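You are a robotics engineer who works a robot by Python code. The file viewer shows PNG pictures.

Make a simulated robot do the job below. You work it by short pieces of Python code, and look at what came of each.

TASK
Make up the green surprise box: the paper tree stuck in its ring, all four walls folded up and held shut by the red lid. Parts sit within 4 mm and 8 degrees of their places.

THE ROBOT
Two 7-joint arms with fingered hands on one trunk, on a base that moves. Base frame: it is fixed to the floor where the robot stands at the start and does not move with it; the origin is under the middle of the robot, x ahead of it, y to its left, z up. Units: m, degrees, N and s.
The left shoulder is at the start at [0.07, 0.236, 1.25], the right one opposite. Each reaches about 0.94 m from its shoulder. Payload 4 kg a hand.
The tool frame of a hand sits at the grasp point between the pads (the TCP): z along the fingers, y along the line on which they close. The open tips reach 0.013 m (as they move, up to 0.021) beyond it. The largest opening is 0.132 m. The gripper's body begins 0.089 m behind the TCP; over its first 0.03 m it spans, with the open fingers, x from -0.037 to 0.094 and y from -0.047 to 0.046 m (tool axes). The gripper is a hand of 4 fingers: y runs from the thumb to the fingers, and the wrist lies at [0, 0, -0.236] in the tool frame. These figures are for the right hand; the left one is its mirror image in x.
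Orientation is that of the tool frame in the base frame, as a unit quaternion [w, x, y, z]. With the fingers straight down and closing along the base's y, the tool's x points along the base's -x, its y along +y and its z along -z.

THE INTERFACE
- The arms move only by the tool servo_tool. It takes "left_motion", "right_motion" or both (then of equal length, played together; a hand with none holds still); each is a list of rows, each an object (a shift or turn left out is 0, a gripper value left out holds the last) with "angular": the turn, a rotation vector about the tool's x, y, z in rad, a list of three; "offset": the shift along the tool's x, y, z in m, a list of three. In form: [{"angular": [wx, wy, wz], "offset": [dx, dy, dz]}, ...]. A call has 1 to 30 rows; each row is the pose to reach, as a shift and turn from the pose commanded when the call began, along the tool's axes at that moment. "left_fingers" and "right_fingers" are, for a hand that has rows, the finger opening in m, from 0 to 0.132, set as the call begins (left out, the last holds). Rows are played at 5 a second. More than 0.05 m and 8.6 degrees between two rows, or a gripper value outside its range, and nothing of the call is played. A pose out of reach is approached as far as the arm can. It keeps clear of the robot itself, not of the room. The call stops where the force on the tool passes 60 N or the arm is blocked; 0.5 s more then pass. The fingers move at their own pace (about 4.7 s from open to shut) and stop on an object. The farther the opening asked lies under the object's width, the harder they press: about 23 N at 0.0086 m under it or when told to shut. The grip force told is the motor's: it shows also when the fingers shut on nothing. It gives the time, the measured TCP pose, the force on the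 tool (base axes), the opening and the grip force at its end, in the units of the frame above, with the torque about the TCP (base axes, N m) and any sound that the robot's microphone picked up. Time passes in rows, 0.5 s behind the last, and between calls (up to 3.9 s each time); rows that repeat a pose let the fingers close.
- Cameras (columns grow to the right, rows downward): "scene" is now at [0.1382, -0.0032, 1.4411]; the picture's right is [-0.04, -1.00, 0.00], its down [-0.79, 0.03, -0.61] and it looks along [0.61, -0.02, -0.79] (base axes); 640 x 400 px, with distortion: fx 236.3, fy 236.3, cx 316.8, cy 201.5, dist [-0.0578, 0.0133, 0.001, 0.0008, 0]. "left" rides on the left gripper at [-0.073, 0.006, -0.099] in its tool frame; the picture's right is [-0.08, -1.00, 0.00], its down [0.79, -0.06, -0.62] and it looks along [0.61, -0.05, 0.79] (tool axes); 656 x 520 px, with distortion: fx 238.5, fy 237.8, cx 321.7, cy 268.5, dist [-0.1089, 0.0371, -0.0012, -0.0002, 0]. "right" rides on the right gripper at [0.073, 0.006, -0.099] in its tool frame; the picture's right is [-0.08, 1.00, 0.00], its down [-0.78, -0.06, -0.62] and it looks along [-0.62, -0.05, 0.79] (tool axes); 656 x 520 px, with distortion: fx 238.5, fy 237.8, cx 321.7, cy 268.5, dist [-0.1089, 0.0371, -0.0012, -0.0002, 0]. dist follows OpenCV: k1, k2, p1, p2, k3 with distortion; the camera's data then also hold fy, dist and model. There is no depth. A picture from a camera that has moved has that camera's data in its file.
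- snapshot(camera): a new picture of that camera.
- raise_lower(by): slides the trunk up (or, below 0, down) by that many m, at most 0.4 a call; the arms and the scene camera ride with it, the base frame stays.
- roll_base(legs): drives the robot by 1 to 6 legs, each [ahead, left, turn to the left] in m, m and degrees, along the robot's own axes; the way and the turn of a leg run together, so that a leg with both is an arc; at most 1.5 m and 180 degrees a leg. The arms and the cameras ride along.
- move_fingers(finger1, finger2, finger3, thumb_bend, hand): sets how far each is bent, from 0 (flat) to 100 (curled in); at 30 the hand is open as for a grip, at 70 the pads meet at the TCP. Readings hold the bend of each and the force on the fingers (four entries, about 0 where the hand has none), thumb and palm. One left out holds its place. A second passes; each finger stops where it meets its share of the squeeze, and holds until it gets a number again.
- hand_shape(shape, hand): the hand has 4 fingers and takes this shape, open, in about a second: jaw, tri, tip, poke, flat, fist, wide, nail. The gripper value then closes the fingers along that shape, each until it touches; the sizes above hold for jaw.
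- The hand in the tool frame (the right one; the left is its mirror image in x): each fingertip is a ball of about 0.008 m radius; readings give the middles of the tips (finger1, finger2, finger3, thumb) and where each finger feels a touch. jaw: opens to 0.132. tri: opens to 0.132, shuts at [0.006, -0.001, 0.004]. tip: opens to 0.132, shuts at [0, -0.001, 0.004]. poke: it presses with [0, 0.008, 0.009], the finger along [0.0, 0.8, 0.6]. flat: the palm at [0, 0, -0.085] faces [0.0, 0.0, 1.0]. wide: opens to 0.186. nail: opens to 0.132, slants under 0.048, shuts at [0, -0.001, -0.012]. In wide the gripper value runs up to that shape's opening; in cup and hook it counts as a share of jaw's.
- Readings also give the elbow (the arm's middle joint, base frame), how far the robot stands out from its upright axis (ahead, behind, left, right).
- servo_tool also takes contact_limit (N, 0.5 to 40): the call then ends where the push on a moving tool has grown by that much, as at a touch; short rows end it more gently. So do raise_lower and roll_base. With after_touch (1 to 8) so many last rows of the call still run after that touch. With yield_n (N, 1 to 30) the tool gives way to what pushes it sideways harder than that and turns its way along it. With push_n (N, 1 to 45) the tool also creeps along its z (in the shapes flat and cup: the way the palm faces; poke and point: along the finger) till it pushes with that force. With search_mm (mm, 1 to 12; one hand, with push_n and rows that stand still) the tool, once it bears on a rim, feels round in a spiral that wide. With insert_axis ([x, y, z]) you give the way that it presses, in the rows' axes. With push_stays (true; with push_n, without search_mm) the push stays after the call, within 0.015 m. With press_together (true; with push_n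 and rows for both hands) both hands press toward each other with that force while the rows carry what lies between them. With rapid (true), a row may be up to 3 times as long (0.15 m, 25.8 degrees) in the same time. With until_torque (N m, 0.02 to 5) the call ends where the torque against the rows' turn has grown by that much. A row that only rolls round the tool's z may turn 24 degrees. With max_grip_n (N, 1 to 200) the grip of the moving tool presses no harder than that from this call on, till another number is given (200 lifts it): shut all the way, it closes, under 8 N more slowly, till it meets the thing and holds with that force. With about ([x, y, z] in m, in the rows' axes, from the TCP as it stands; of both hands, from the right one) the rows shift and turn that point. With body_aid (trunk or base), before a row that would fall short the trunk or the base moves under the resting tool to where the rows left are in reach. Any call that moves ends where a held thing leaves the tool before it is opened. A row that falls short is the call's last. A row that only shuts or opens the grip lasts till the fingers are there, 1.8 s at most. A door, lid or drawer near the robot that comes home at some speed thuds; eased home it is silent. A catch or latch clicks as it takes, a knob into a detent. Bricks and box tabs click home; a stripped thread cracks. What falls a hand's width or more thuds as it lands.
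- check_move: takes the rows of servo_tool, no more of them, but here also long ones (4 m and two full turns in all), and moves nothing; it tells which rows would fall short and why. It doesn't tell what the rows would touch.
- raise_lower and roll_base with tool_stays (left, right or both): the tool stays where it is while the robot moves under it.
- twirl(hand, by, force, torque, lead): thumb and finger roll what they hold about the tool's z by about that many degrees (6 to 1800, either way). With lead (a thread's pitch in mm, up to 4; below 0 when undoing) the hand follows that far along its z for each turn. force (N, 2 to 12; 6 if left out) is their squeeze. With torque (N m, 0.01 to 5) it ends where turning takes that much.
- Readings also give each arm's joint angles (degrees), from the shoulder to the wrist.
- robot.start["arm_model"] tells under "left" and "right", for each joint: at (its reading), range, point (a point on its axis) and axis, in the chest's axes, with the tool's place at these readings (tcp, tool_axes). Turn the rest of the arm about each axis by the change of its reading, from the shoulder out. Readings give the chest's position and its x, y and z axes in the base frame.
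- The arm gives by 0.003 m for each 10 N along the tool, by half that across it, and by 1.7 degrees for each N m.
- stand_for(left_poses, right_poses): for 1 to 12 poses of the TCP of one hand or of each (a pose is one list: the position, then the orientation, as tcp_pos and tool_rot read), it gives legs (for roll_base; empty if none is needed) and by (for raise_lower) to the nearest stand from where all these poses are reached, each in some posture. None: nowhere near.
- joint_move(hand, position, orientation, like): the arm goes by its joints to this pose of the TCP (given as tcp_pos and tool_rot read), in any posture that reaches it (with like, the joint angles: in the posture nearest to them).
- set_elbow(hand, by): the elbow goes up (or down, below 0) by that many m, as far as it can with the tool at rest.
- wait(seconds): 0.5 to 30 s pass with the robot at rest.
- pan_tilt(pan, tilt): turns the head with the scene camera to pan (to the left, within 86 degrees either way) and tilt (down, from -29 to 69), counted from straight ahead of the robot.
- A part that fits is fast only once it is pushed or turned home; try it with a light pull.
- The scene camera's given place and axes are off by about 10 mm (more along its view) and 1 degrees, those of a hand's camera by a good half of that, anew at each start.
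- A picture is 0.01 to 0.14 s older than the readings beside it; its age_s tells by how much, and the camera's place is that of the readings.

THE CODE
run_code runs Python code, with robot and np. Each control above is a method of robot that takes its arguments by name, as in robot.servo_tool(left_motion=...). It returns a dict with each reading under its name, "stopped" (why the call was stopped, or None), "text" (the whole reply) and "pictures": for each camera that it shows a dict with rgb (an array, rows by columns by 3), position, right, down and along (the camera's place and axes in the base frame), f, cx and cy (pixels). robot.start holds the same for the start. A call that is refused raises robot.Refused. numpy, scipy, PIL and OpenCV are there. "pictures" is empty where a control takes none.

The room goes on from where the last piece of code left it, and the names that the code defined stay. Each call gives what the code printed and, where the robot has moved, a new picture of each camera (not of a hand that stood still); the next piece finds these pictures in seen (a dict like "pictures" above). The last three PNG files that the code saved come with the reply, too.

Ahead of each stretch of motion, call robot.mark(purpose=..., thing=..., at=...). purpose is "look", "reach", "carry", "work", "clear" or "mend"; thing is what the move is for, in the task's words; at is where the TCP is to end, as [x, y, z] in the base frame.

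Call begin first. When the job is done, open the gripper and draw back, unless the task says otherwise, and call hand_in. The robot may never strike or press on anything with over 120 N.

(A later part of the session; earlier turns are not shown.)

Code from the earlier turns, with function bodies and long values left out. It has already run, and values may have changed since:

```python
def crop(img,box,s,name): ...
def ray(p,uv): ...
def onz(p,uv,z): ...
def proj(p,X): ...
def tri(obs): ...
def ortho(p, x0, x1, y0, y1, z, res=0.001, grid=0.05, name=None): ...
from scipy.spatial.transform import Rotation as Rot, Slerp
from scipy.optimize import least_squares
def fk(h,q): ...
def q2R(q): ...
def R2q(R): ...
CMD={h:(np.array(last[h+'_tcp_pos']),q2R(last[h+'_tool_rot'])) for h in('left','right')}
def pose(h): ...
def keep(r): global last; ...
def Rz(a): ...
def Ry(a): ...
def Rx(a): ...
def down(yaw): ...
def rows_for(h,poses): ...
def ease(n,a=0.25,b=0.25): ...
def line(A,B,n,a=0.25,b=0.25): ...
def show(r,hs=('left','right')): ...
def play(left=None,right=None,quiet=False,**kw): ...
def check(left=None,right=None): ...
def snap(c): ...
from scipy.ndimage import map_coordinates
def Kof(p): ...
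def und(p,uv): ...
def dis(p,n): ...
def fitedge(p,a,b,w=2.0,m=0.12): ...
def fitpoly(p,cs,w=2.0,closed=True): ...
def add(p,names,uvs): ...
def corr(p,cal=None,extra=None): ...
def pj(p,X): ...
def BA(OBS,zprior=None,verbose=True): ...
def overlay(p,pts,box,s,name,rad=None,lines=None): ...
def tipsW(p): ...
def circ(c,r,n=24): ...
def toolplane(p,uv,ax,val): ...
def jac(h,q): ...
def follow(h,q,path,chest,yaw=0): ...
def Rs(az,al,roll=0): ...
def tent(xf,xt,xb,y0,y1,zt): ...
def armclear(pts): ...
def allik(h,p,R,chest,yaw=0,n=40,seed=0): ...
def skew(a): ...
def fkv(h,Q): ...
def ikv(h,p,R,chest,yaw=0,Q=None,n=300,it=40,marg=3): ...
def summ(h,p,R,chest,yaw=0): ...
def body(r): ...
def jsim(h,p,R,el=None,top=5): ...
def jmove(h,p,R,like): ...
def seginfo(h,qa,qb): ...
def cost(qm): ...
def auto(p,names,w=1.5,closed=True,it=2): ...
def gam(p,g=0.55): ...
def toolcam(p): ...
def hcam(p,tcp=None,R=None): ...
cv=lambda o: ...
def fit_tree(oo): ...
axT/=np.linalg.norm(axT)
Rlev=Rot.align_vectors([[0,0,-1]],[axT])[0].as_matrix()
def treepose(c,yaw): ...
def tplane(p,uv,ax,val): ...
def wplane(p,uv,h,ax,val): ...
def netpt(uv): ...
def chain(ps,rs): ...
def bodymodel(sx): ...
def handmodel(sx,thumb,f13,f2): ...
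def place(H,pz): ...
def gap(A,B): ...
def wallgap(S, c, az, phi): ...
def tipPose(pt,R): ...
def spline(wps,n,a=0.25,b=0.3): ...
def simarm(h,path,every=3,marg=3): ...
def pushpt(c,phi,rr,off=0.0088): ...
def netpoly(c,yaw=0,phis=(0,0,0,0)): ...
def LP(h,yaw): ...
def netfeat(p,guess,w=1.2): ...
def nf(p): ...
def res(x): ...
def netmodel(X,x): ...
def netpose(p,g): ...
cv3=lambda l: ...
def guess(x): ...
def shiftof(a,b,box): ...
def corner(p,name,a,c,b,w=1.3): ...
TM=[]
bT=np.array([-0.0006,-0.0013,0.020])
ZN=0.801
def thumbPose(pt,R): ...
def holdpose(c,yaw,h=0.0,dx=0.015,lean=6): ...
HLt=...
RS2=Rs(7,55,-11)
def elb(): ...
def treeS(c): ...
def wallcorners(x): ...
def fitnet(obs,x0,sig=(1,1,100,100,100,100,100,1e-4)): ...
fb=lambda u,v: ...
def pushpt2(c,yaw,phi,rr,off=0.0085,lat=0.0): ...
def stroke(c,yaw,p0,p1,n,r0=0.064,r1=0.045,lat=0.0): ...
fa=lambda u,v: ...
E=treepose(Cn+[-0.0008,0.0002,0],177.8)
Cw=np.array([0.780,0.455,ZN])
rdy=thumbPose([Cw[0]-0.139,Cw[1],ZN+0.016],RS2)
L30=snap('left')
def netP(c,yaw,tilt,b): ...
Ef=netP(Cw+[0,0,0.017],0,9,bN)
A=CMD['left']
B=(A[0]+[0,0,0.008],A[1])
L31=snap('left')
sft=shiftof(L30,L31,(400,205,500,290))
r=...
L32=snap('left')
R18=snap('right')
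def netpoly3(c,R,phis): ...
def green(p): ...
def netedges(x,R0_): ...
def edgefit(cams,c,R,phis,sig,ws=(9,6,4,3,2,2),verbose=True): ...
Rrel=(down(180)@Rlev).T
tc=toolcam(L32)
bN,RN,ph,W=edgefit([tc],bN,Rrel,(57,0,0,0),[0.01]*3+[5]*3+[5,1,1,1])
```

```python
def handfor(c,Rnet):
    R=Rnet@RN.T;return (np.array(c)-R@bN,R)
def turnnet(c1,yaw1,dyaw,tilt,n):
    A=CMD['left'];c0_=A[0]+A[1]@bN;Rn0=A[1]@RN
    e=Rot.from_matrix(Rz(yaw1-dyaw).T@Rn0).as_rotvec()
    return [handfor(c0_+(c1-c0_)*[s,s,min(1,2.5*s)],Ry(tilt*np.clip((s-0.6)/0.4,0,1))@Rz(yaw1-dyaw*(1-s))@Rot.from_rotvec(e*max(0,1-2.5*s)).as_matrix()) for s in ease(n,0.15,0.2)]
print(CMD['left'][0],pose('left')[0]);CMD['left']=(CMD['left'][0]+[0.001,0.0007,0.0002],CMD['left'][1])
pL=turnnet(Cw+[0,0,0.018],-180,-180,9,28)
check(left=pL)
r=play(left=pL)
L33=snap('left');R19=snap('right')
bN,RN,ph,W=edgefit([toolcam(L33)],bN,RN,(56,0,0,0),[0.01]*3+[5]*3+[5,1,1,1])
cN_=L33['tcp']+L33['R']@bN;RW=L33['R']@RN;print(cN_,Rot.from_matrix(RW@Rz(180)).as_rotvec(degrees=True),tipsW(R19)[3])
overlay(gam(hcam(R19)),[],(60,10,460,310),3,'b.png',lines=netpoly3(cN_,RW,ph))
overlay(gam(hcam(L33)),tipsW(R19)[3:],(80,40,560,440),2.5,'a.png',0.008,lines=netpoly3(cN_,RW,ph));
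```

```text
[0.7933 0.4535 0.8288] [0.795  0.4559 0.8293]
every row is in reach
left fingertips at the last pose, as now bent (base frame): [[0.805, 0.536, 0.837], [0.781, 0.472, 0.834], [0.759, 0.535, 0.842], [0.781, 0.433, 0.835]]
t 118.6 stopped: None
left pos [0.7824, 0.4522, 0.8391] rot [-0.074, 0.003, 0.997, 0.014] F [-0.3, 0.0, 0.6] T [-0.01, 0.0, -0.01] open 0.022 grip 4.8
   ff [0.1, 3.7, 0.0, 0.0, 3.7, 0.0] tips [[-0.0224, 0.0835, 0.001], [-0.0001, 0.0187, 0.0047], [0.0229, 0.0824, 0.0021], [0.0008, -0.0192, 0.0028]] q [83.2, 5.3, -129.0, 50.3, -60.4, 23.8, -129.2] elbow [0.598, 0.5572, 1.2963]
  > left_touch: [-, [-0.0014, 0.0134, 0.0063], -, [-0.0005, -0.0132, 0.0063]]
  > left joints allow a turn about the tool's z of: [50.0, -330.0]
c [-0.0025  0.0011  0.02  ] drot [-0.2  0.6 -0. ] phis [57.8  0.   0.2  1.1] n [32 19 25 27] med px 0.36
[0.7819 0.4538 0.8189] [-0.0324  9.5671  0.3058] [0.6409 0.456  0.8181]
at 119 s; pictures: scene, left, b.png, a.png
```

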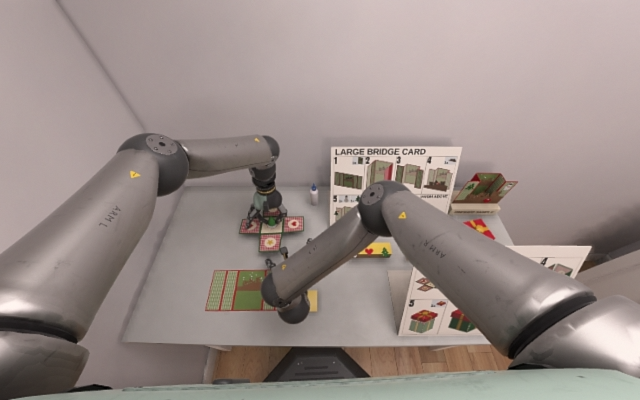

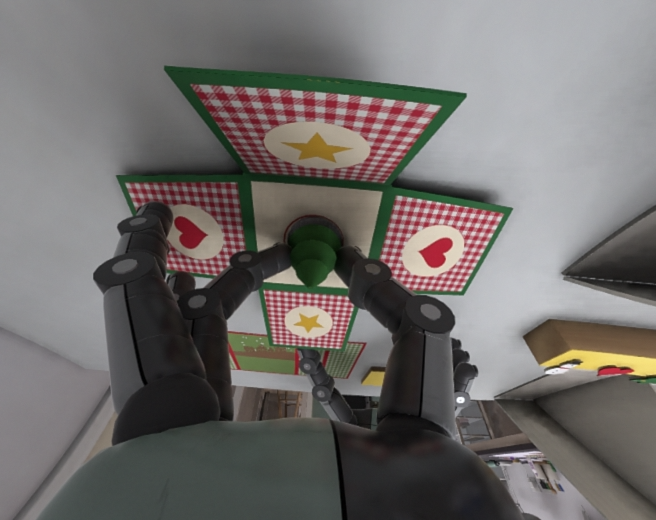

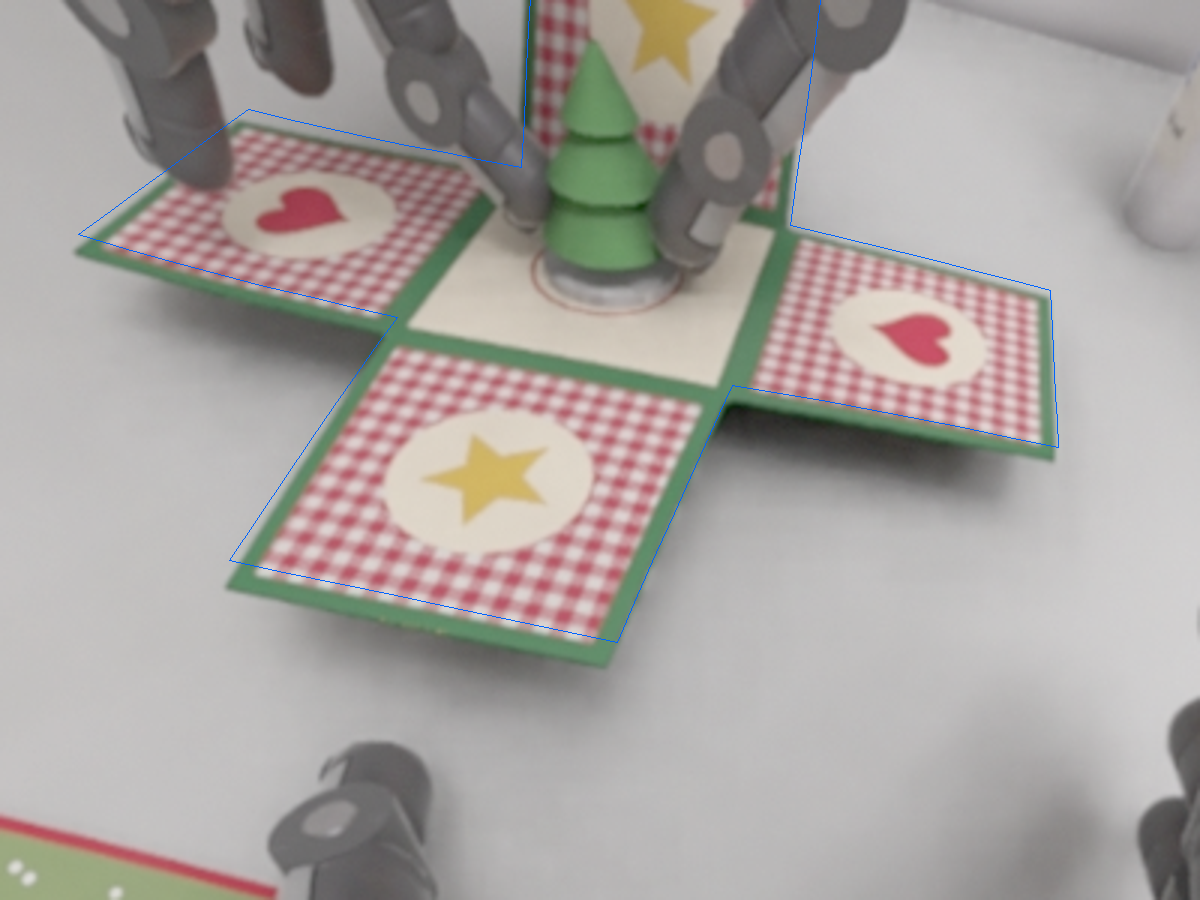

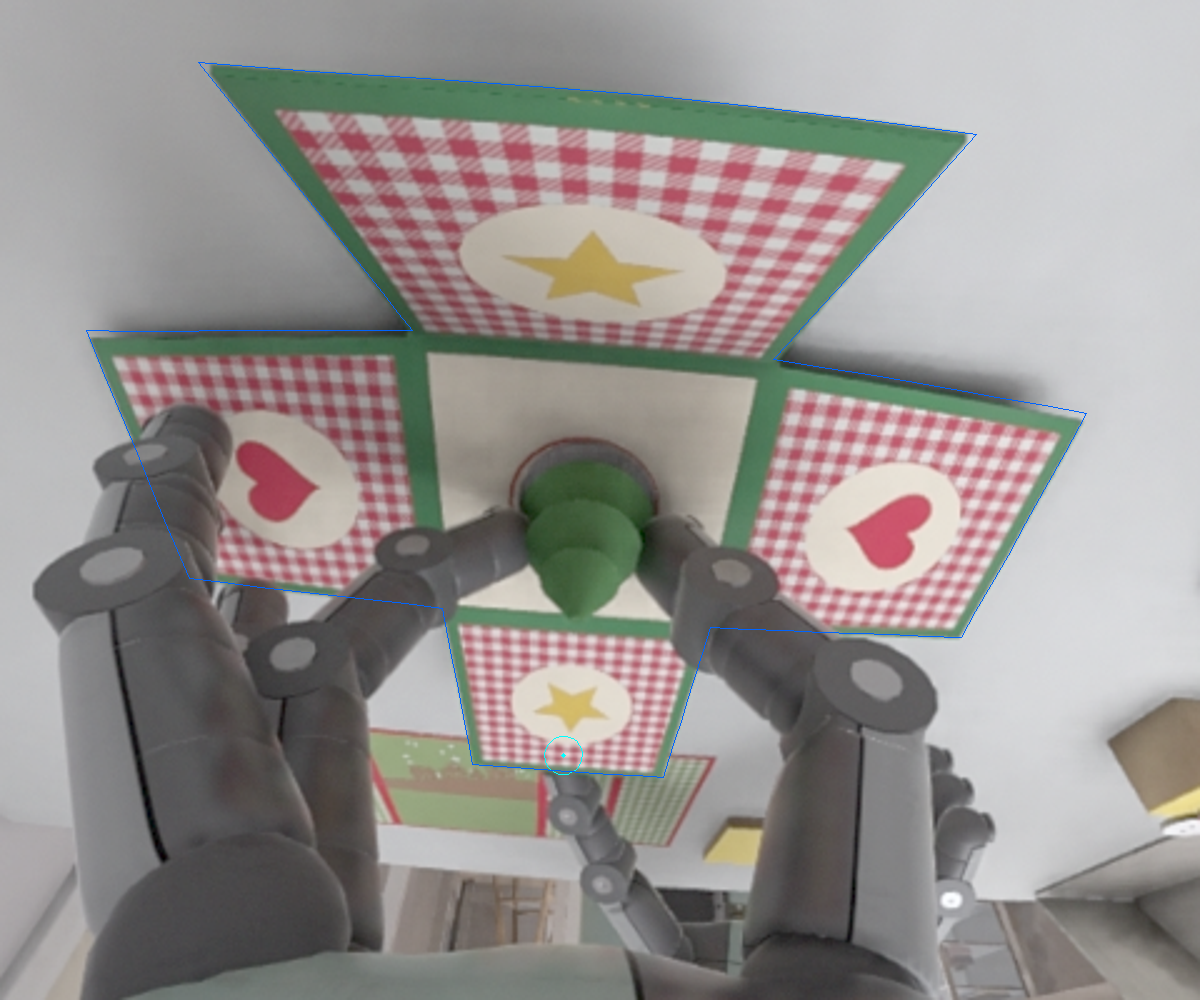

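```python
import inspect
def edgefit(cams,c,R,phis,sig,ws=(9,6,4,3,2,2),verbose=True):
    x0=np.r_[c,0,0,0,phis].astype(float);x=x0.copy();sig=np.array(sig,float);G=[green(p) for p in cams]
    for w in ws:
        W,_=netedges(x,R);meas=[]
        for ci,(p,(gi,br)) in enumerate(zip(cams,G)):
            gd=p['rgb'][...,1].astype(np.float32)-p['rgb'][...,0]
            for k in range(4):
                cen=pj(p,W[k].mean(0))[0]
                for j in range(3):
                    for t in np.linspace(0.08,0.92,12):
                        X=W[k,j]*(1-t)+W[k,j+1]*t
                        if (X-p['position'])@p['along']<0.55*np.linalg.norm(X-p['position']):continue
                        uv,uv2=pj(p,[X,X+(W[k,j+1]-W[k,j])*0.02]);d=uv2-uv;n=np.array([-d[1],d[0]])/np.linalg.norm(d)
                        if n@(uv-cen)<0:n=-n
                        if not(8<uv[0]<gi.shape[1]-8 and 8<uv[1]<gi.shape[0]-8):continue
                        o=np.arange(-w-2,w+2.01,0.25);q=uv+o[:,None]*n
                        v=map_coordinates(gi,[q[:,1],q[:,0]],order=1);b=map_coordinates(br,[q[:,1],q[:,0]],order=1)
                        sc=(v[:-16]-v[16:])*(v[:-16]>0.15)*(v[16:]<0.12)*(b[16:]>b[:-16]+5)
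                        if sc.max()<0.14:continue
                        i=sc.argmax();lo=max(0,i-2);seg=map_coordinates(gd,[q[lo:i+19,1],q[lo:i+19,0]],order=1);gr=np.maximum(-np.diff(np.maximum(seg,-2)),0)**2
                        if gr.sum()<=0:continue
                        oo=gr@(o[lo:i+19][:-1]+0.125)/gr.sum();meas.append((ci,k,j,t,*(uv+oo*n),*n))
        M=np.array(meas);ci,k,j=M[:,:3].T.astype(int);t=M[:,3:4]
        def res(x):
            W,_=netedges(x,R);X=W[k,j]*(1-t)+W[k,j+1]*t;uv=np.zeros((len(X),2))
            for a,p in enumerate(cams):
                if (ci==a).any(): uv[ci==a]=pj(p,X[ci==a])
            return np.r_[((uv-M[:,4:6])*M[:,6:8]).sum(1),(x-x0)/sig]
        so=least_squares(res,x,x_scale=[0.001]*3+[1]*7,loss='soft_l1',f_scale=max(0.4,w/5));x=so.x
    W,Rr=netedges(x,R)
    if verbose:print('c',x[:3],'drot',x[3:6].round(1),'phis',x[6:].round(1),'n',np.bincount(k,minlength=4),'med px',np.median(np.abs(so.fun[:-10])).round(2))
    return x[:3],Rr,x[6:],W
pin=thumbPose([0.6768,0.454,0.8125],RS2)
robot.mark(purpose='reach',thing='second wall of the box',at=pin[0].tolist())
A=CMD['left'];B=(A[0]+[0,0,-0.0085],A[1])
r=play(left=[A]*5+line(A,B,4,0.3,0.5),right=line(CMD['right'],pin,6,0.3,0.5)+[pin]*3)
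r=play(left=[B]*3,left_fingers=0.044)
L34=snap('left');R20=snap('right')
c1,R1_,ph,W=edgefit([hcam(L34)],[0.78,0.454,0.808],Ry(8),(2,0,57,0),[0.01]*3+[5]*3+[5,1,5,1])
overlay(gam(hcam(L34)),tipsW(R20)[3:],(80,40,560,440),2.5,'a.png',0.008,lines=list(W))
c2,R2_,ph,W=edgefit([hcam(R20)],c1,R1_,ph,[0.01]*3+[5]*3+[5,1,5,1])
overlay(gam(hcam(R20)),[],(60,20,460,320),3,'b.png',lines=list(W));
```

```text
t 121.6 stopped: None
left pos [0.7821, 0.4537, 0.8314] rot [-0.074, 0.002, 0.997, 0.014] F [-0.3, 0.8, -0.7] T [-0.01, 0.02, 0.04] open 0.022 grip 5.3
   ff [0.1, 3.6, 0.1, 0.0, 3.7, 0.0] tips [[-0.0224, 0.0835, 0.001], [-0.0001, 0.0187, 0.0047], [0.0229, 0.0824, 0.0021], [0.0008, -0.0192, 0.0028]] q [82.3, 5.0, -129.4, 49.1, -59.8, 23.9, -129.5] elbow [0.5977, 0.5551, 1.2897]
right pos [0.6892, 0.3824, 0.8274] rot [0.016, 0.876, 0.141, 0.461] F [-0.6, -0.6, 0.4] T [-0.03, 0.0, 0.0] open 0.1322 grip 0.0
   ff [0.1, 0.0, 0.0, 0.0, 0.1, 0.1] tips [[0.023, 0.0741, 0.0051], [-0.0001, 0.0748, 0.0051], [-0.0227, 0.0742, 0.0057], [0.0003, -0.0758, 0.0045]] q [71.5, -10.4, -134.5, 87.0, -51.7, -71.1, -97.1] elbow [0.5676, 0.1624, 1.2282]
  > left_touch: [-, [-0.0013, 0.0141, 0.0062], -, [-0.0014, -0.0128, 0.0062]]
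  > left joints allow a turn about the tool's z of: [50.0, -340.0]
  > right joints allow a turn about the tool's z of: [360.0, -90.0]
t 123.4 stopped: None
left pos [0.782, 0.4535, 0.8314] rot [-0.074, 0.003, 0.997, 0.014] F [0.0, -0.2, -0.6] T [0.03, -0.01, 0.02] open 0.043 grip 0.1
   ff [0.0, 0.1, 0.0, 0.1, 0.1, 0.1] tips [[-0.0223, 0.1036, -0.0123], [0.0, 0.0304, 0.0048], [0.0227, 0.1021, -0.0121], [0.0004, -0.0312, 0.0036]] q [82.3, 5.0, -129.4, 49.1, -59.8, 24.0, -129.5] elbow [0.5977, 0.5551, 1.2897]
  > left_mean force: [-0.03, 0.08, -0.17]
  > right_mean force: [-0.16, 0.02, 0.05]
  > left joints allow a turn about the tool's z of: [50.0, -340.0]
c [0.7795 0.4554 0.81  ] drot [0.2 3.4 0.2] phis [ 4.2  1.3 55.2  0.5] n [29 28 32 30] med px 0.15
c [0.7772 0.457  0.8095] drot [-0.4 -0.4 -0.2] phis [ 2.9  1.1 54.2  0.3] n [30 15  9 15] med px 0.12
at 123 s; pictures: scene, right, left, a.png, b.png
```

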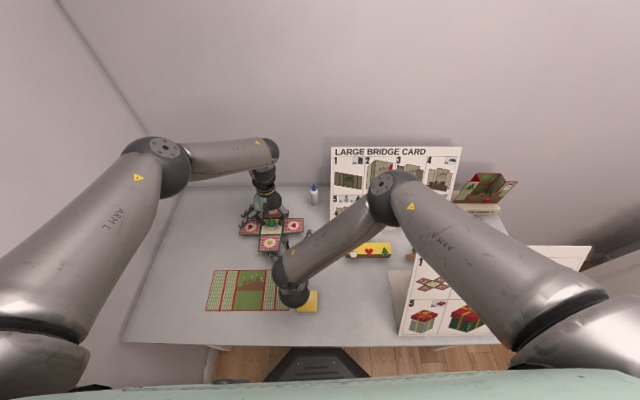

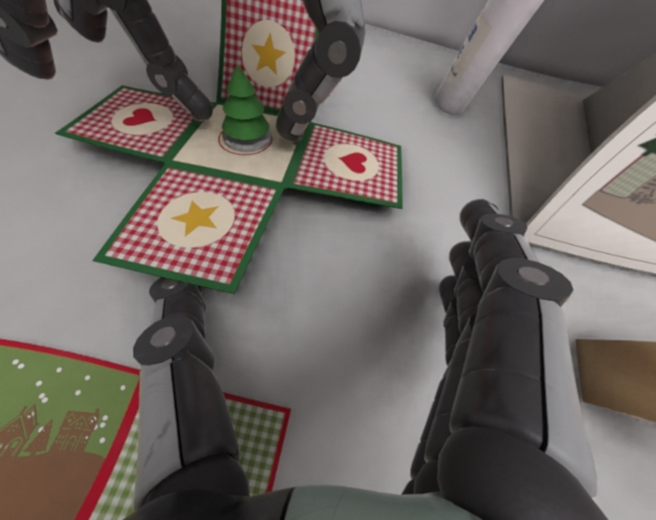

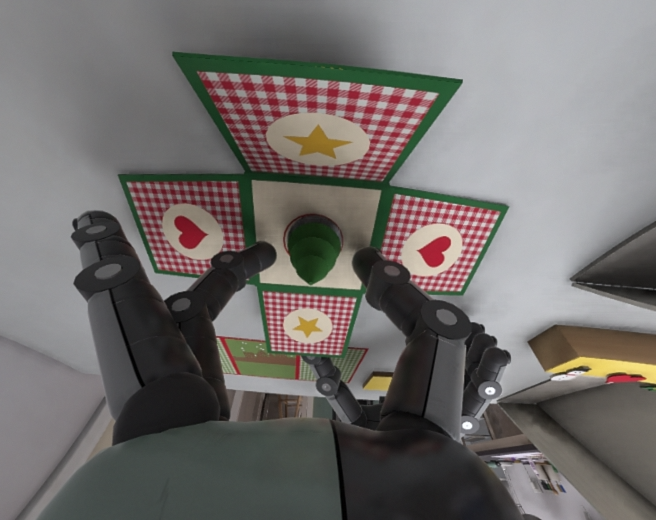

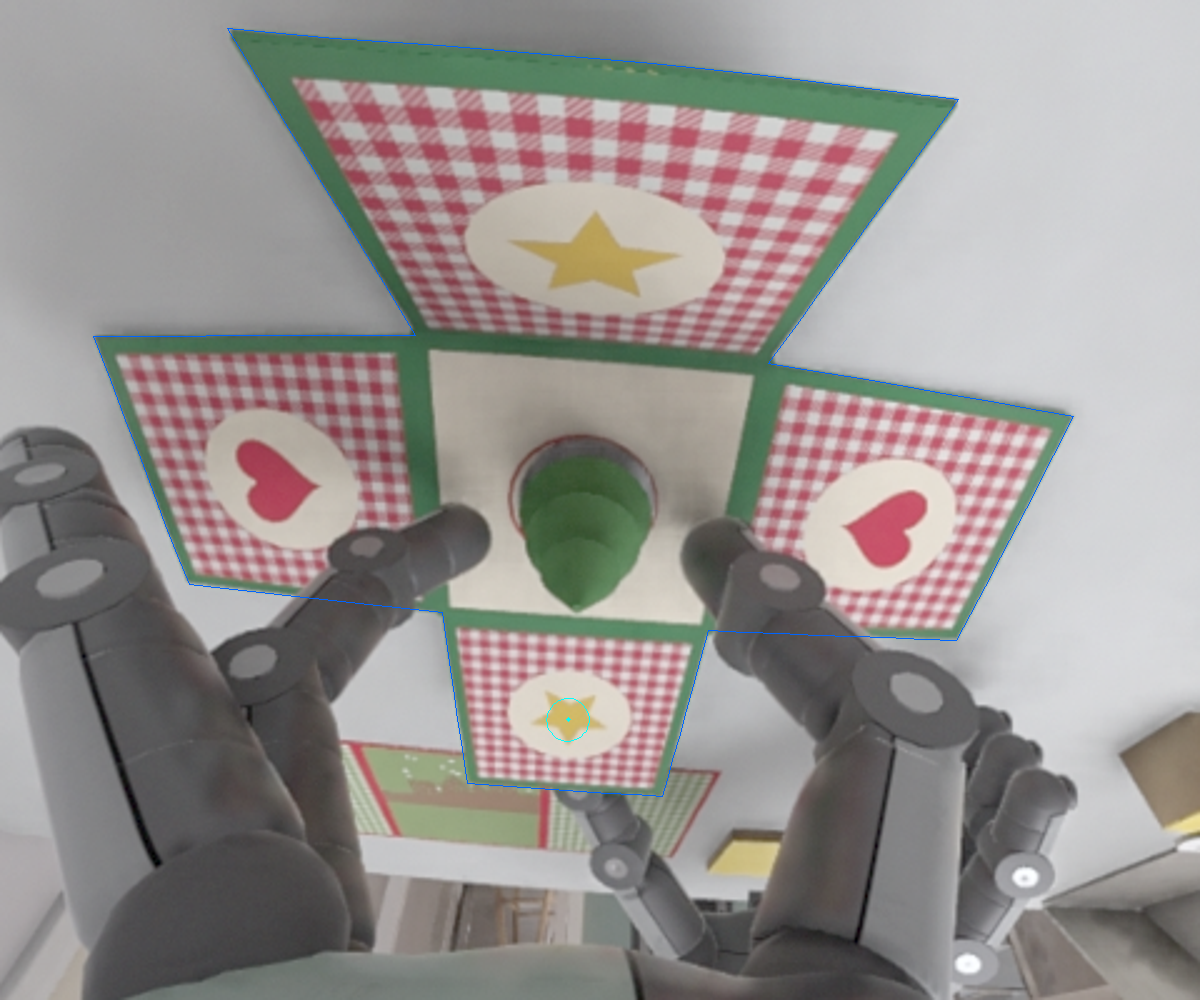

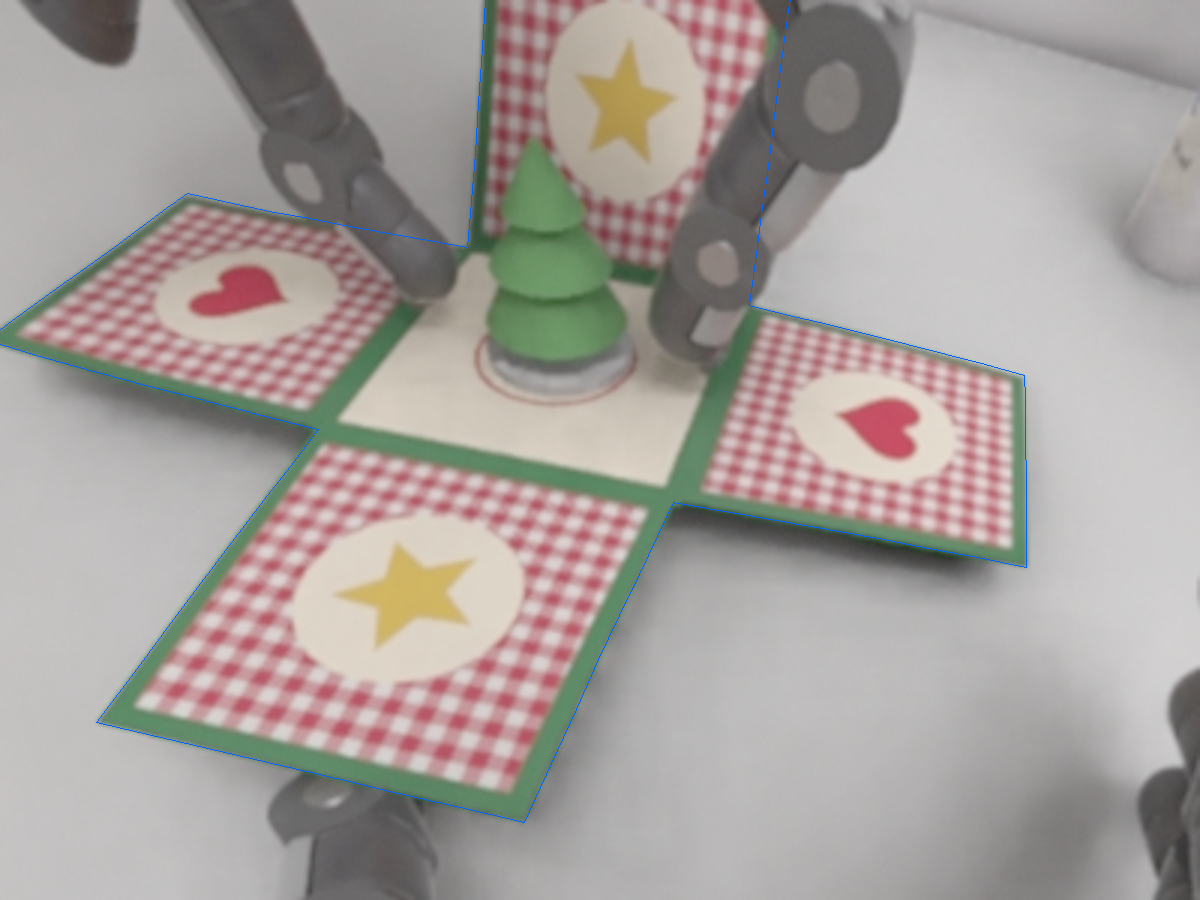

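```python
robot.mark(purpose='work',thing='second wall of the box',at=thumbPose(pushpt2(Cw,0,123,0.045),RS2)[0].tolist())
A=CMD['left']
ds=[[0.002,0.0008,-0.0003],[0.006,0.002,-0.0012],[0.0095,0.0033,-0.003],[0.011,0.0038,-0.006],[0.011,0.0038,-0.009],[0.011,0.0038,-0.0115],[0.011,0.0038,-0.013]]
r=play(left=[(A[0]+d,A[1]) for d in ds],quiet=True)
Lc=CMD['left']
r=play(left=[Lc]*5,push_n=5,push_stays=True)
L35=snap('left');R21=snap('right')
c1,R1_,ph,W=edgefit([hcam(L35)],[0.779,0.455,0.801],np.eye(3),(23,0,56,0),[0.01]*3+[2]*3+[8,1,5,1])
overlay(gam(hcam(L35)),tipsW(R21)[3:],(80,20,560,420),2.5,'a.png',0.008,lines=list(W))
c2,R2_,ph,W=edgefit([hcam(R21)],c1,R1_,ph,[0.01]*3+[2]*3+[5,1,5,1])
overlay(gam(hcam(R21)),[],(60,20,460,320),3,'b.png',lines=list(W))
SL=place(HLt,pose('left'));print(tipsW(R21)[3],[wallgap(SL,c1,180,p).min().round(4) for p in(120,125,130)],[wallgap(treeS(c1),c1,180,p).min().round(4) for p in(120,125,130)])
```

```text
t 126.4 stopped: None
left pos [0.7937, 0.4557, 0.8142] rot [-0.075, 0.004, 0.997, 0.009] F [0.4, 0.5, 4.3] T [-0.12, -0.01, -0.02] open 0.0438 grip 0.2
   ff [0.0, 0.0, 0.0, 0.1, 4.8, 0.1] tips [[-0.0223, 0.1036, -0.0123], [0.0, 0.0304, 0.0048], [0.0227, 0.1021, -0.0121], [0.0002, -0.0314, 0.0032]] q [79.2, 1.0, -133.1, 39.4, -58.4, 29.3, -132.4] elbow [0.5936, 0.5335, 1.2691]
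  > left_mean force: [-0.51, 0.79, 3.3]
  > left_still pressing with: 5
  > left_touch: [-, -, -, [-0.0061, -0.0343, 0.0132]]
  > right_mean force: [-0.04, -0.02, -0.45]
  > left joints allow a turn about the tool's z of: [50.0, -330.0]
c [0.7796 0.4553 0.7996] drot [-0.3  0.4 -0.1] phis [23.6  1.  58.6  1. ] n [31 24 35 30] med px 0.16
c [0.7777 0.4568 0.8016] drot [-0.1 -0.5 -0.3] phis [22.4  0.6 53.9  0.5] n [34 36  9 30] med px 0.1
[0.6756 0.4562 0.8129] [np.float64(0.0136), np.float64(0.0089), np.float64(0.0043)] [np.float64(0.0107), np.float64(0.0057), np.float64(0.0006)]
at 126 s; pictures: scene, left, a.png, b.png
```

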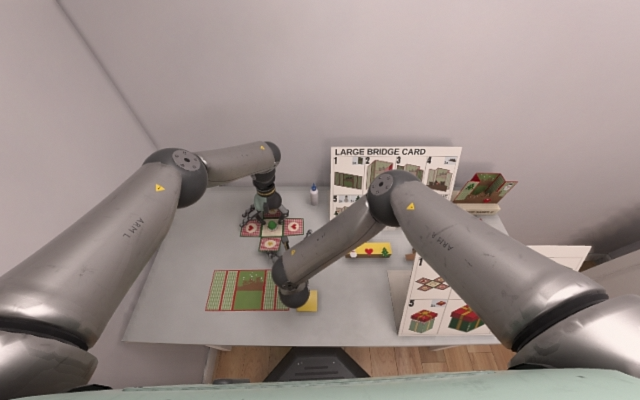

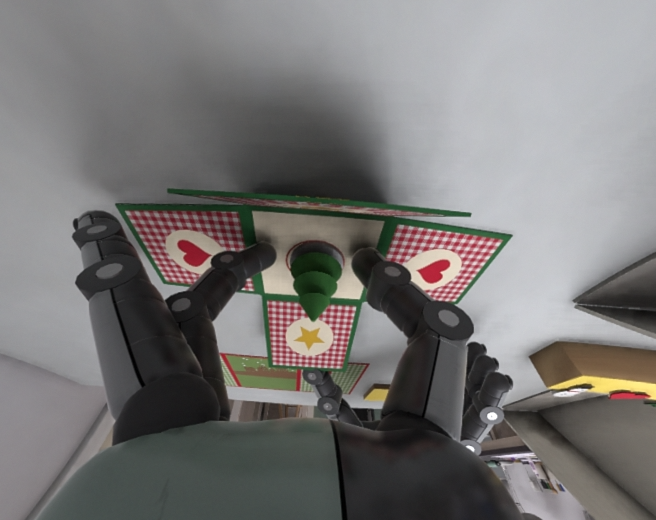

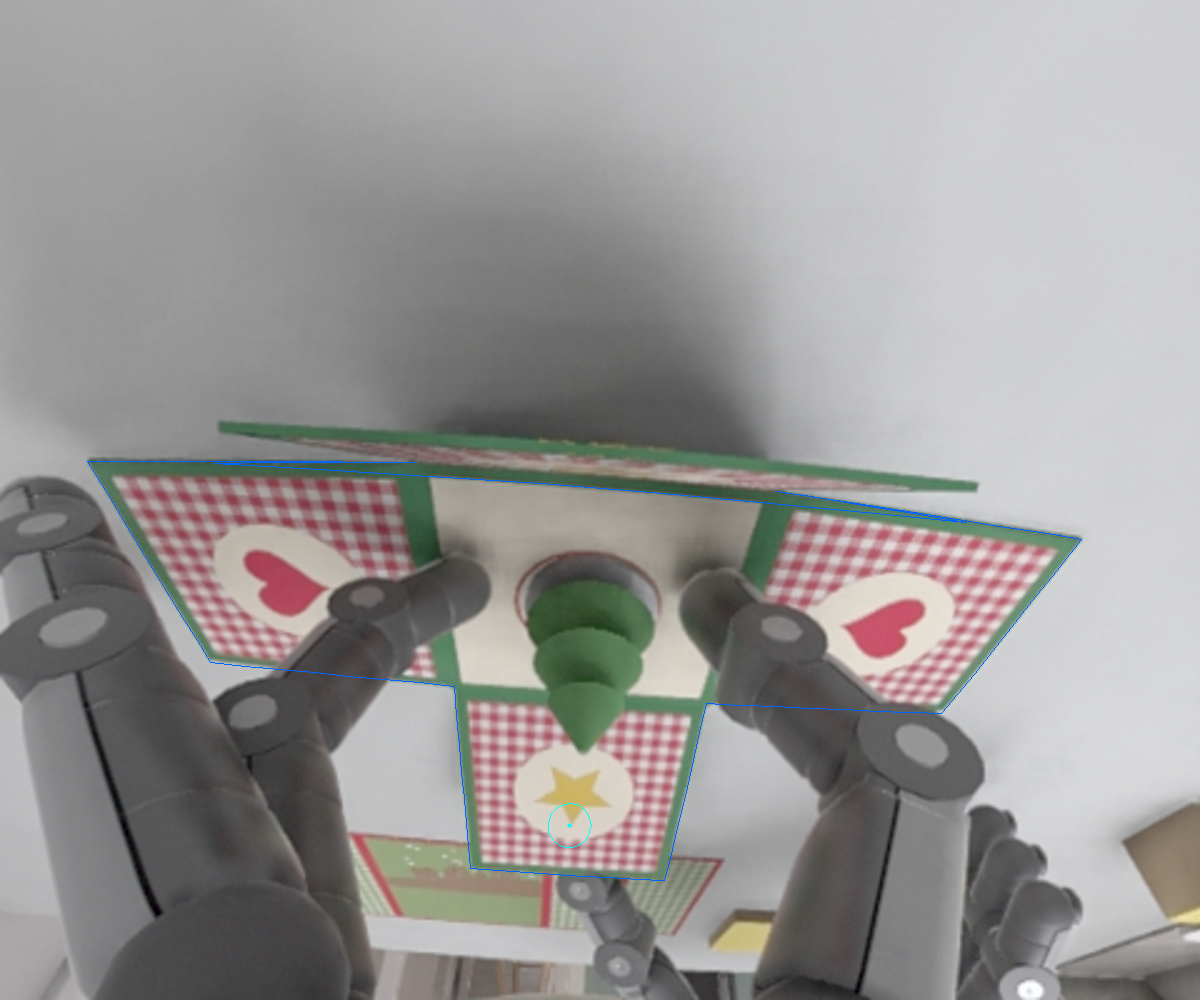

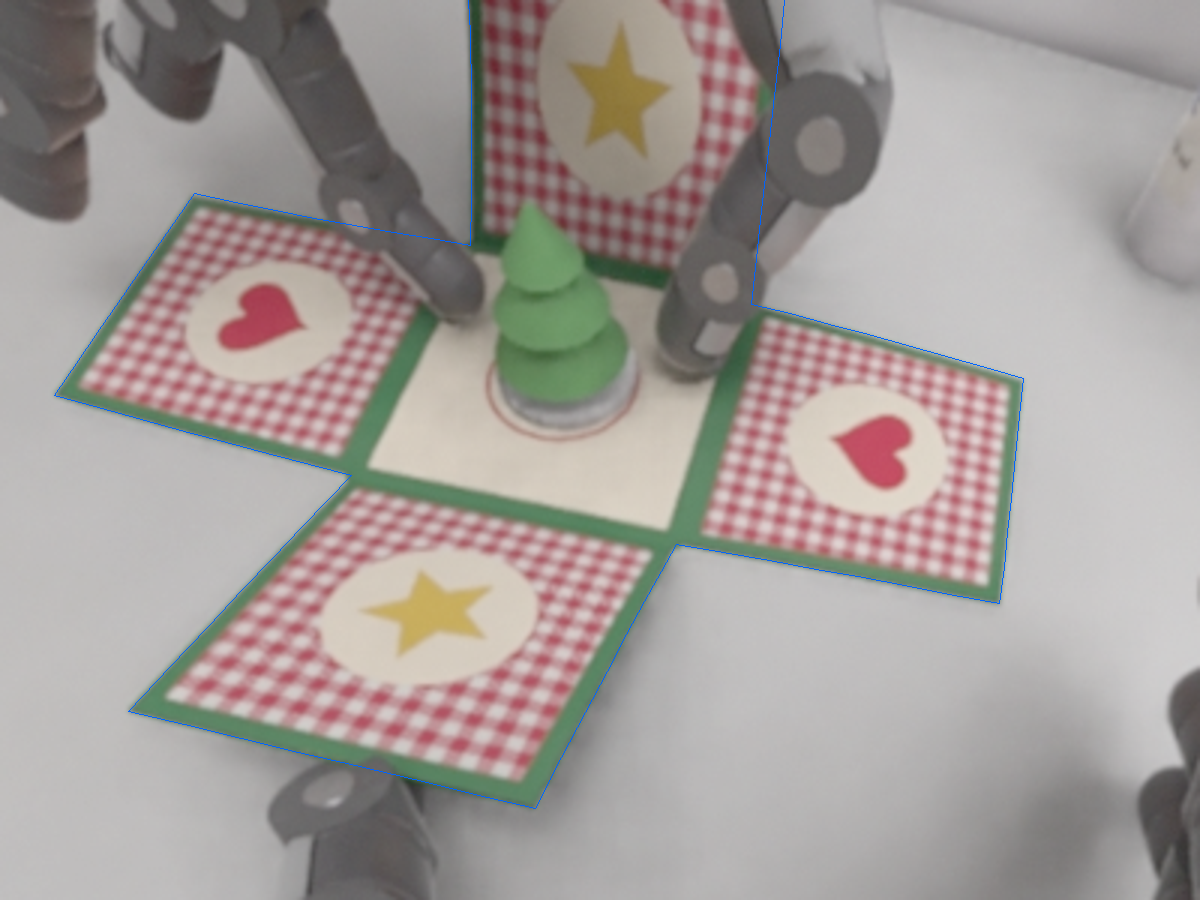

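```python
Cn=np.array([0.7782,0.4555,ZN])
pR=stroke(Cn,-0.3,18.5,123,19,r0=0.063)
check(right=pR)
r=play(right=pR);R22=snap('right')
robot.mark(purpose='clear',thing='second wall of the box',at=rdy[0].tolist())
pR=spline([CMD['right'],thumbPose(pushpt2(Cn,0,55,0.052),RS2),rdy],13,0.25,0.3)
r=play(right=pR);elb()
L36=snap('left');R23=snap('right')
_,_,ph,W=edgefit([hcam(R22)],Cn,np.eye(3),(123,0,55,0),[0.005]*3+[1]*3+[5,1,5,1])
overlay(gam(hcam(R22)),[],(60,100,460,400),3,'a.png',lines=list(W))
c2,R2_,ph,W=edgefit([hcam(R23)],Cn,np.eye(3),(59,0,55,0),[0.005]*3+[1]*3+[5,1,5,1])
overlay(gam(hcam(R23)),[],(60,0,460,300),3,'b.png',lines=list(W));
```

```text
every row is in reach
right fingertips at the last pose, as now bent (base frame): [[0.804, 0.32, 0.886], [0.792, 0.314, 0.867], [0.78, 0.308, 0.849], [0.756, 0.457, 0.844]]
t 130.5 stopped: None
right pos [0.7703, 0.3837, 0.8588] rot [0.016, 0.876, 0.141, 0.461] F [-0.8, 0.2, -0.8] T [0.02, 0.02, 0.02] open 0.1322 grip 0.1
   ff [0.0, 0.0, 0.1, 0.0, 0.2, 0.0] tips [[0.023, 0.0741, 0.0051], [-0.0001, 0.0748, 0.0051], [-0.0227, 0.0742, 0.0057], [0.0003, -0.0758, 0.0045]] q [77.4, -5.8, -132.2, 83.4, -37.0, -62.5, -114.8] elbow [0.5838, 0.1367, 1.262]
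  > left_still pressing with: 5
  > left_touch: [-, -, -, [-0.0073, -0.0363, 0.0143]]
  > right joints allow a turn about the tool's z of: [330.0, -80.0]
t 133.5 stopped: None
right pos [0.6548, 0.3824, 0.831] rot [0.016, 0.876, 0.141, 0.461] F [0.6, -0.5, 0.3] T [0.0, -0.02, 0.02] open 0.1322 grip 0.0
   ff [0.1, 0.0, 0.0, 0.1, 0.0, 0.0] tips [[0.023, 0.0741, 0.0051], [-0.0001, 0.0748, 0.0051], [-0.0227, 0.0742, 0.0057], [0.0003, -0.0758, 0.0045]] q [64.8, -3.7, -126.6, 91.9, -48.2, -81.1, -109.6] elbow [0.5596, 0.1239, 1.195]
  > left_still pressing with: 5
  > left_touch: [-, -, -, [-0.0056, -0.0353, 0.014]]
  > right joints allow a turn about the tool's z of: [360.0, -80.0]
right arm clear of cards (0.045, 0.26)
c [0.7785 0.4553 0.8008] drot [-0.6 -0.3 -0.5] phis [120.2   0.8  56.1   2. ] n [22 33  8 26] med px 0.17
c [0.7783 0.4558 0.8017] drot [-0.3 -0.4 -0.6] phis [58.6  0.8 52.7  0.3] n [29 31  7 26] med px 0.09
at 134 s; pictures: scene, right, a.png, b.png
```

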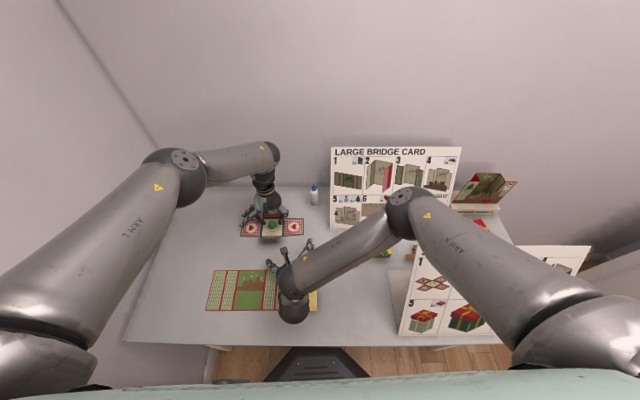

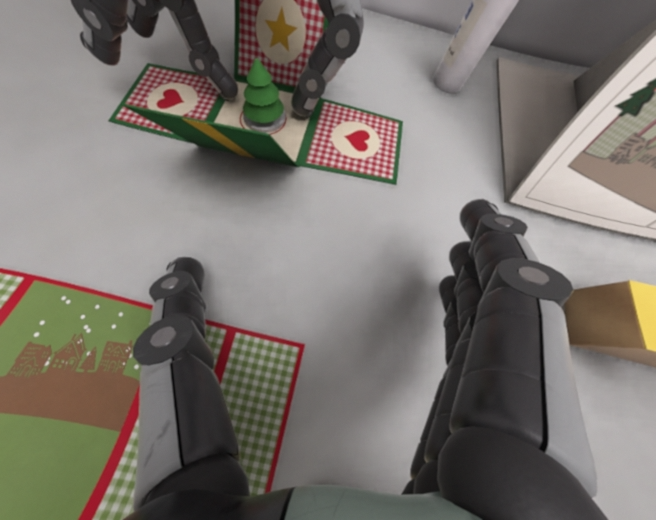

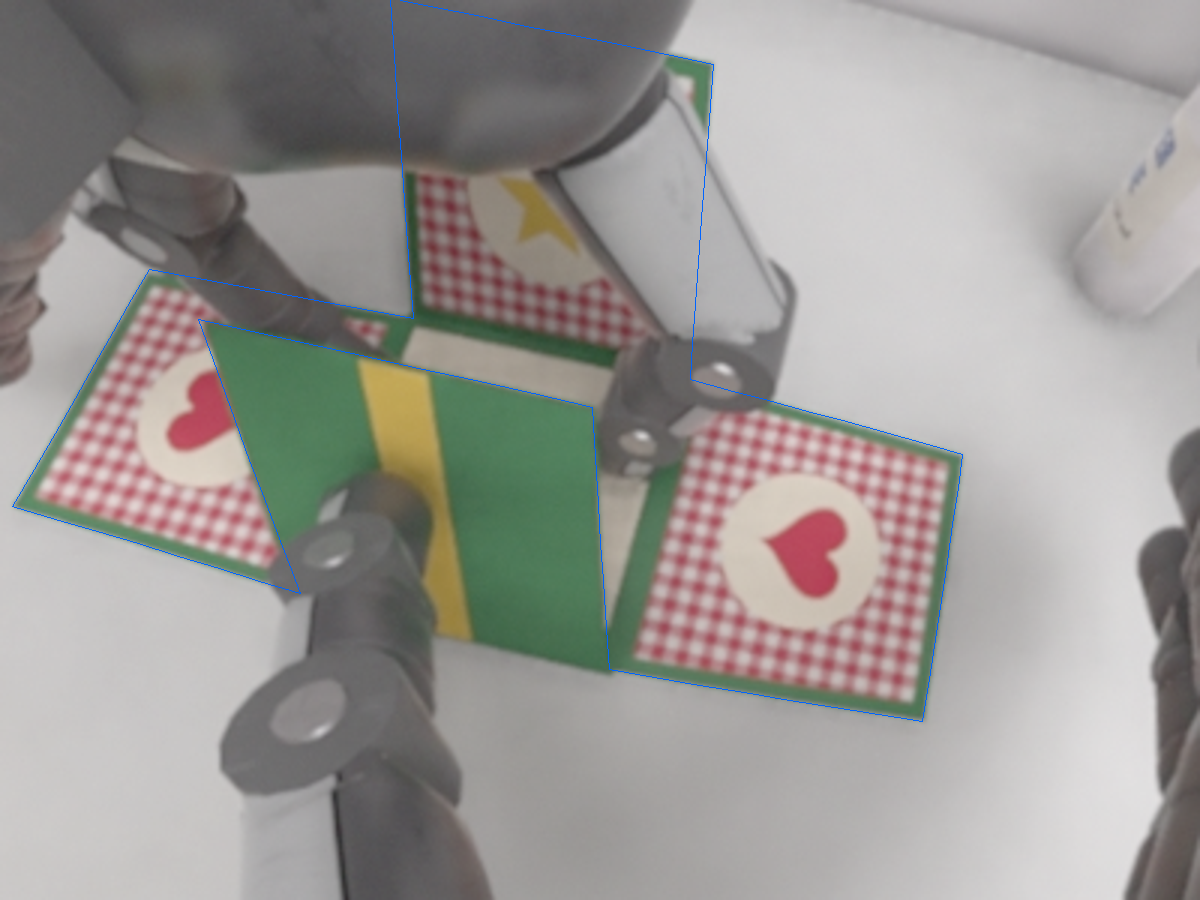

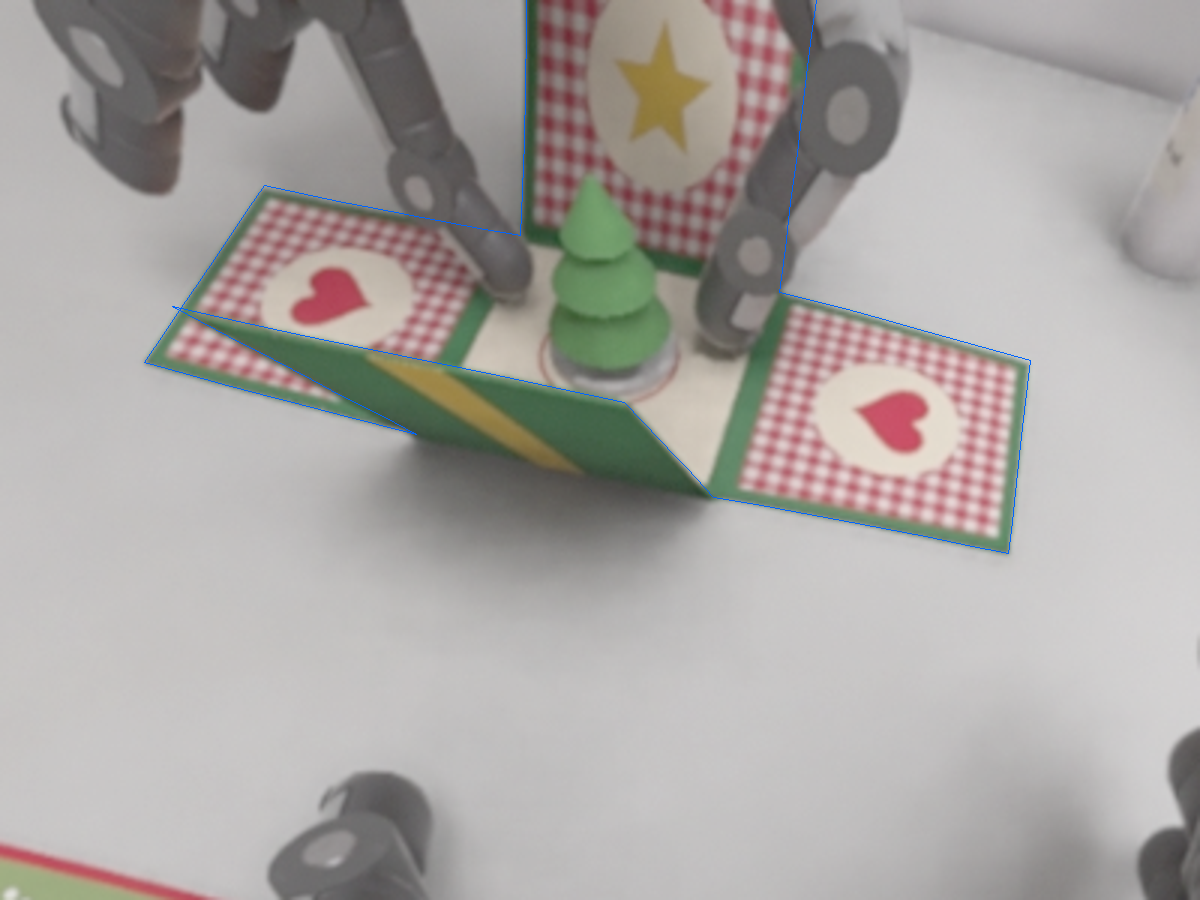

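```python
HLj=handmodel(-1,[(-0.055,-0.047),(-0.039,-0.016),(-0.031,0.003)],[(0.050,-0.047),(0.042,-0.015),(0.029,0.005)],[(0.050,-0.047),(0.042,-0.015),(0.029,0.005)])
Cn=np.array([0.7790,0.4555,ZN])
Rg=down(89.6)@Rx(-2.0);Eg=(Cn+[0.0008,0,0]-Rg@np.array([-0.0005,-0.0008,0.0203]),Rg)
print(Rot.from_matrix(Rlev).as_rotvec(degrees=True),[wallgap(place(HLj,Eg),Cn,a,p).min().round(4) for a,p in((180,59),(0,55))])
for yaw in(180,0):
  for roll in(-4,-6):
    R=Ry(8)@down(yaw)@Rx(roll);p=Cn+[0.011,0,0.0115]+down(yaw)@[0,-0.028,0]-R@np.array([0,-0.031,0.003]);S=place(HLj,(p,R))
    print(yaw,roll,'tips h',((p+np.array([[-0.023,0.029,0.005],[0.023,0.029,0.005]])@R.T)-Cn).round(4).tolist(),'sides',[wallgap(S,Cn,a,58).min().round(4) for a in(90,270,0)],'stroke',[wallgap(S,Cn,180,a).min().round(4) for a in(105,110,115,120)])
robot.mark(purpose='reach',thing='paper tree',at=Eg[0].tolist())
Rc=handfor(Cw,Ry(9)@Rz(-180))[1]
CMD['left']=(np.array([0.7935,0.4565,0.8135]),q2R([-0.074,0.003,0.997,0.014]))
A=CMD['left'];B=(np.array([0.783,0.456,0.887]),down(0))
ss=ease(8,0.4,0.3);rv=Rot.from_matrix(B[1]@A[1].T).as_rotvec()
pL=[(A[0]+(B[0]-A[0])*[s*s,s*s,s],Rot.from_rotvec(rv*s).as_matrix()@A[1]) for s in ss]
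r=play(left=pL)
r=keep(robot.hand_shape(shape='jaw',hand='left'));show(r,['left'])
L37=snap('left')
c1,R1_,ph,W=edgefit([hcam(L37)],Cn,np.eye(3),(58,0,55,0),[0.01]*3+[1]*3+[5,1,5,1])
```

```text
[-3.7759 -0.5721  0.    ] [np.float64(0.0073), np.float64(0.0074)]
180 -4 tips h [[-0.0115, -0.032, 0.0169], [0.0341, -0.032, 0.0105]] sides [np.float64(0.0055), np.float64(0.0026), np.float64(0.0017)] stroke [np.float64(0.0067), np.float64(0.0021), np.float64(-0.0002), np.float64(-0.0015)]
180 -6 tips h [[-0.0112, -0.0319, 0.0189], [0.0344, -0.0319, 0.0125]] sides [np.float64(0.0035), np.float64(0.0046), np.float64(0.0026)] stroke [np.float64(0.0064), np.float64(0.0017), np.float64(-0.0016), np.float64(-0.003)]
0 -4 tips h [[0.0341, 0.032, 0.0105], [-0.0115, 0.032, 0.0169]] sides [np.float64(0.0026), np.float64(0.0055), np.float64(0.0017)] stroke [np.float64(0.0067), np.float64(0.0021), np.float64(-0.0002), np.float64(-0.0015)]
0 -6 tips h [[0.0344, 0.0319, 0.0125], [-0.0112, 0.0319, 0.0189]] sides [np.float64(0.0046), np.float64(0.0035), np.float64(0.0026)] stroke [np.float64(0.0064), np.float64(0.0017), np.float64(-0.0016), np.float64(-0.003)]
t 135.7 stopped: None
left pos [0.7822, 0.458, 0.8881] rot [0.0, 0.002, 1.0, -0.002] F [-0.1, 0.0, -0.2] T [0.0, 0.0, -0.04] open 0.043 grip 0.0
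   ff [0.1, 0.1, 0.1, 0.1, 0.0, 0.0] tips [[-0.0223, 0.1036, -0.0123], [0.0, 0.0304, 0.0048], [0.0227, 0.1021, -0.0121], [-0.0003, -0.0325, 0.0046]] q [88.8, 18.0, -119.5, 72.3, -60.7, 7.5, -123.5] elbow [0.5939, 0.6303, 1.3381]
  > left joints allow a turn about the tool's z of: [60.0, -310.0]
t 136.6 stopped: None
left pos [0.7821, 0.458, 0.888] rot [0.0, 0.003, 1.0, -0.002] F [-0.8, 0.3, -0.1] T [0.0, -0.02, 0.0] open 0.1251 grip 0.0
   ff [0.0, 0.0, 0.1, 0.0, 0.1, 0.0] tips [[-0.023, 0.0778, 0.0053], [0.0007, 0.0722, 0.0058], [0.0229, 0.0751, 0.005], [0.0008, -0.0709, 0.0051]] q [88.8, 18.0, -119.5, 72.3, -60.7, 7.5, -123.5] elbow [0.5932, 0.6322, 1.3344]
c [0.7787 0.4553 0.8018] drot [ 0.1 -0.1 -0.6] phis [57.6  1.8 55.1  1.3] n [33 35 34 36] med px 0.11
at 137 s; pictures: scene, left
```

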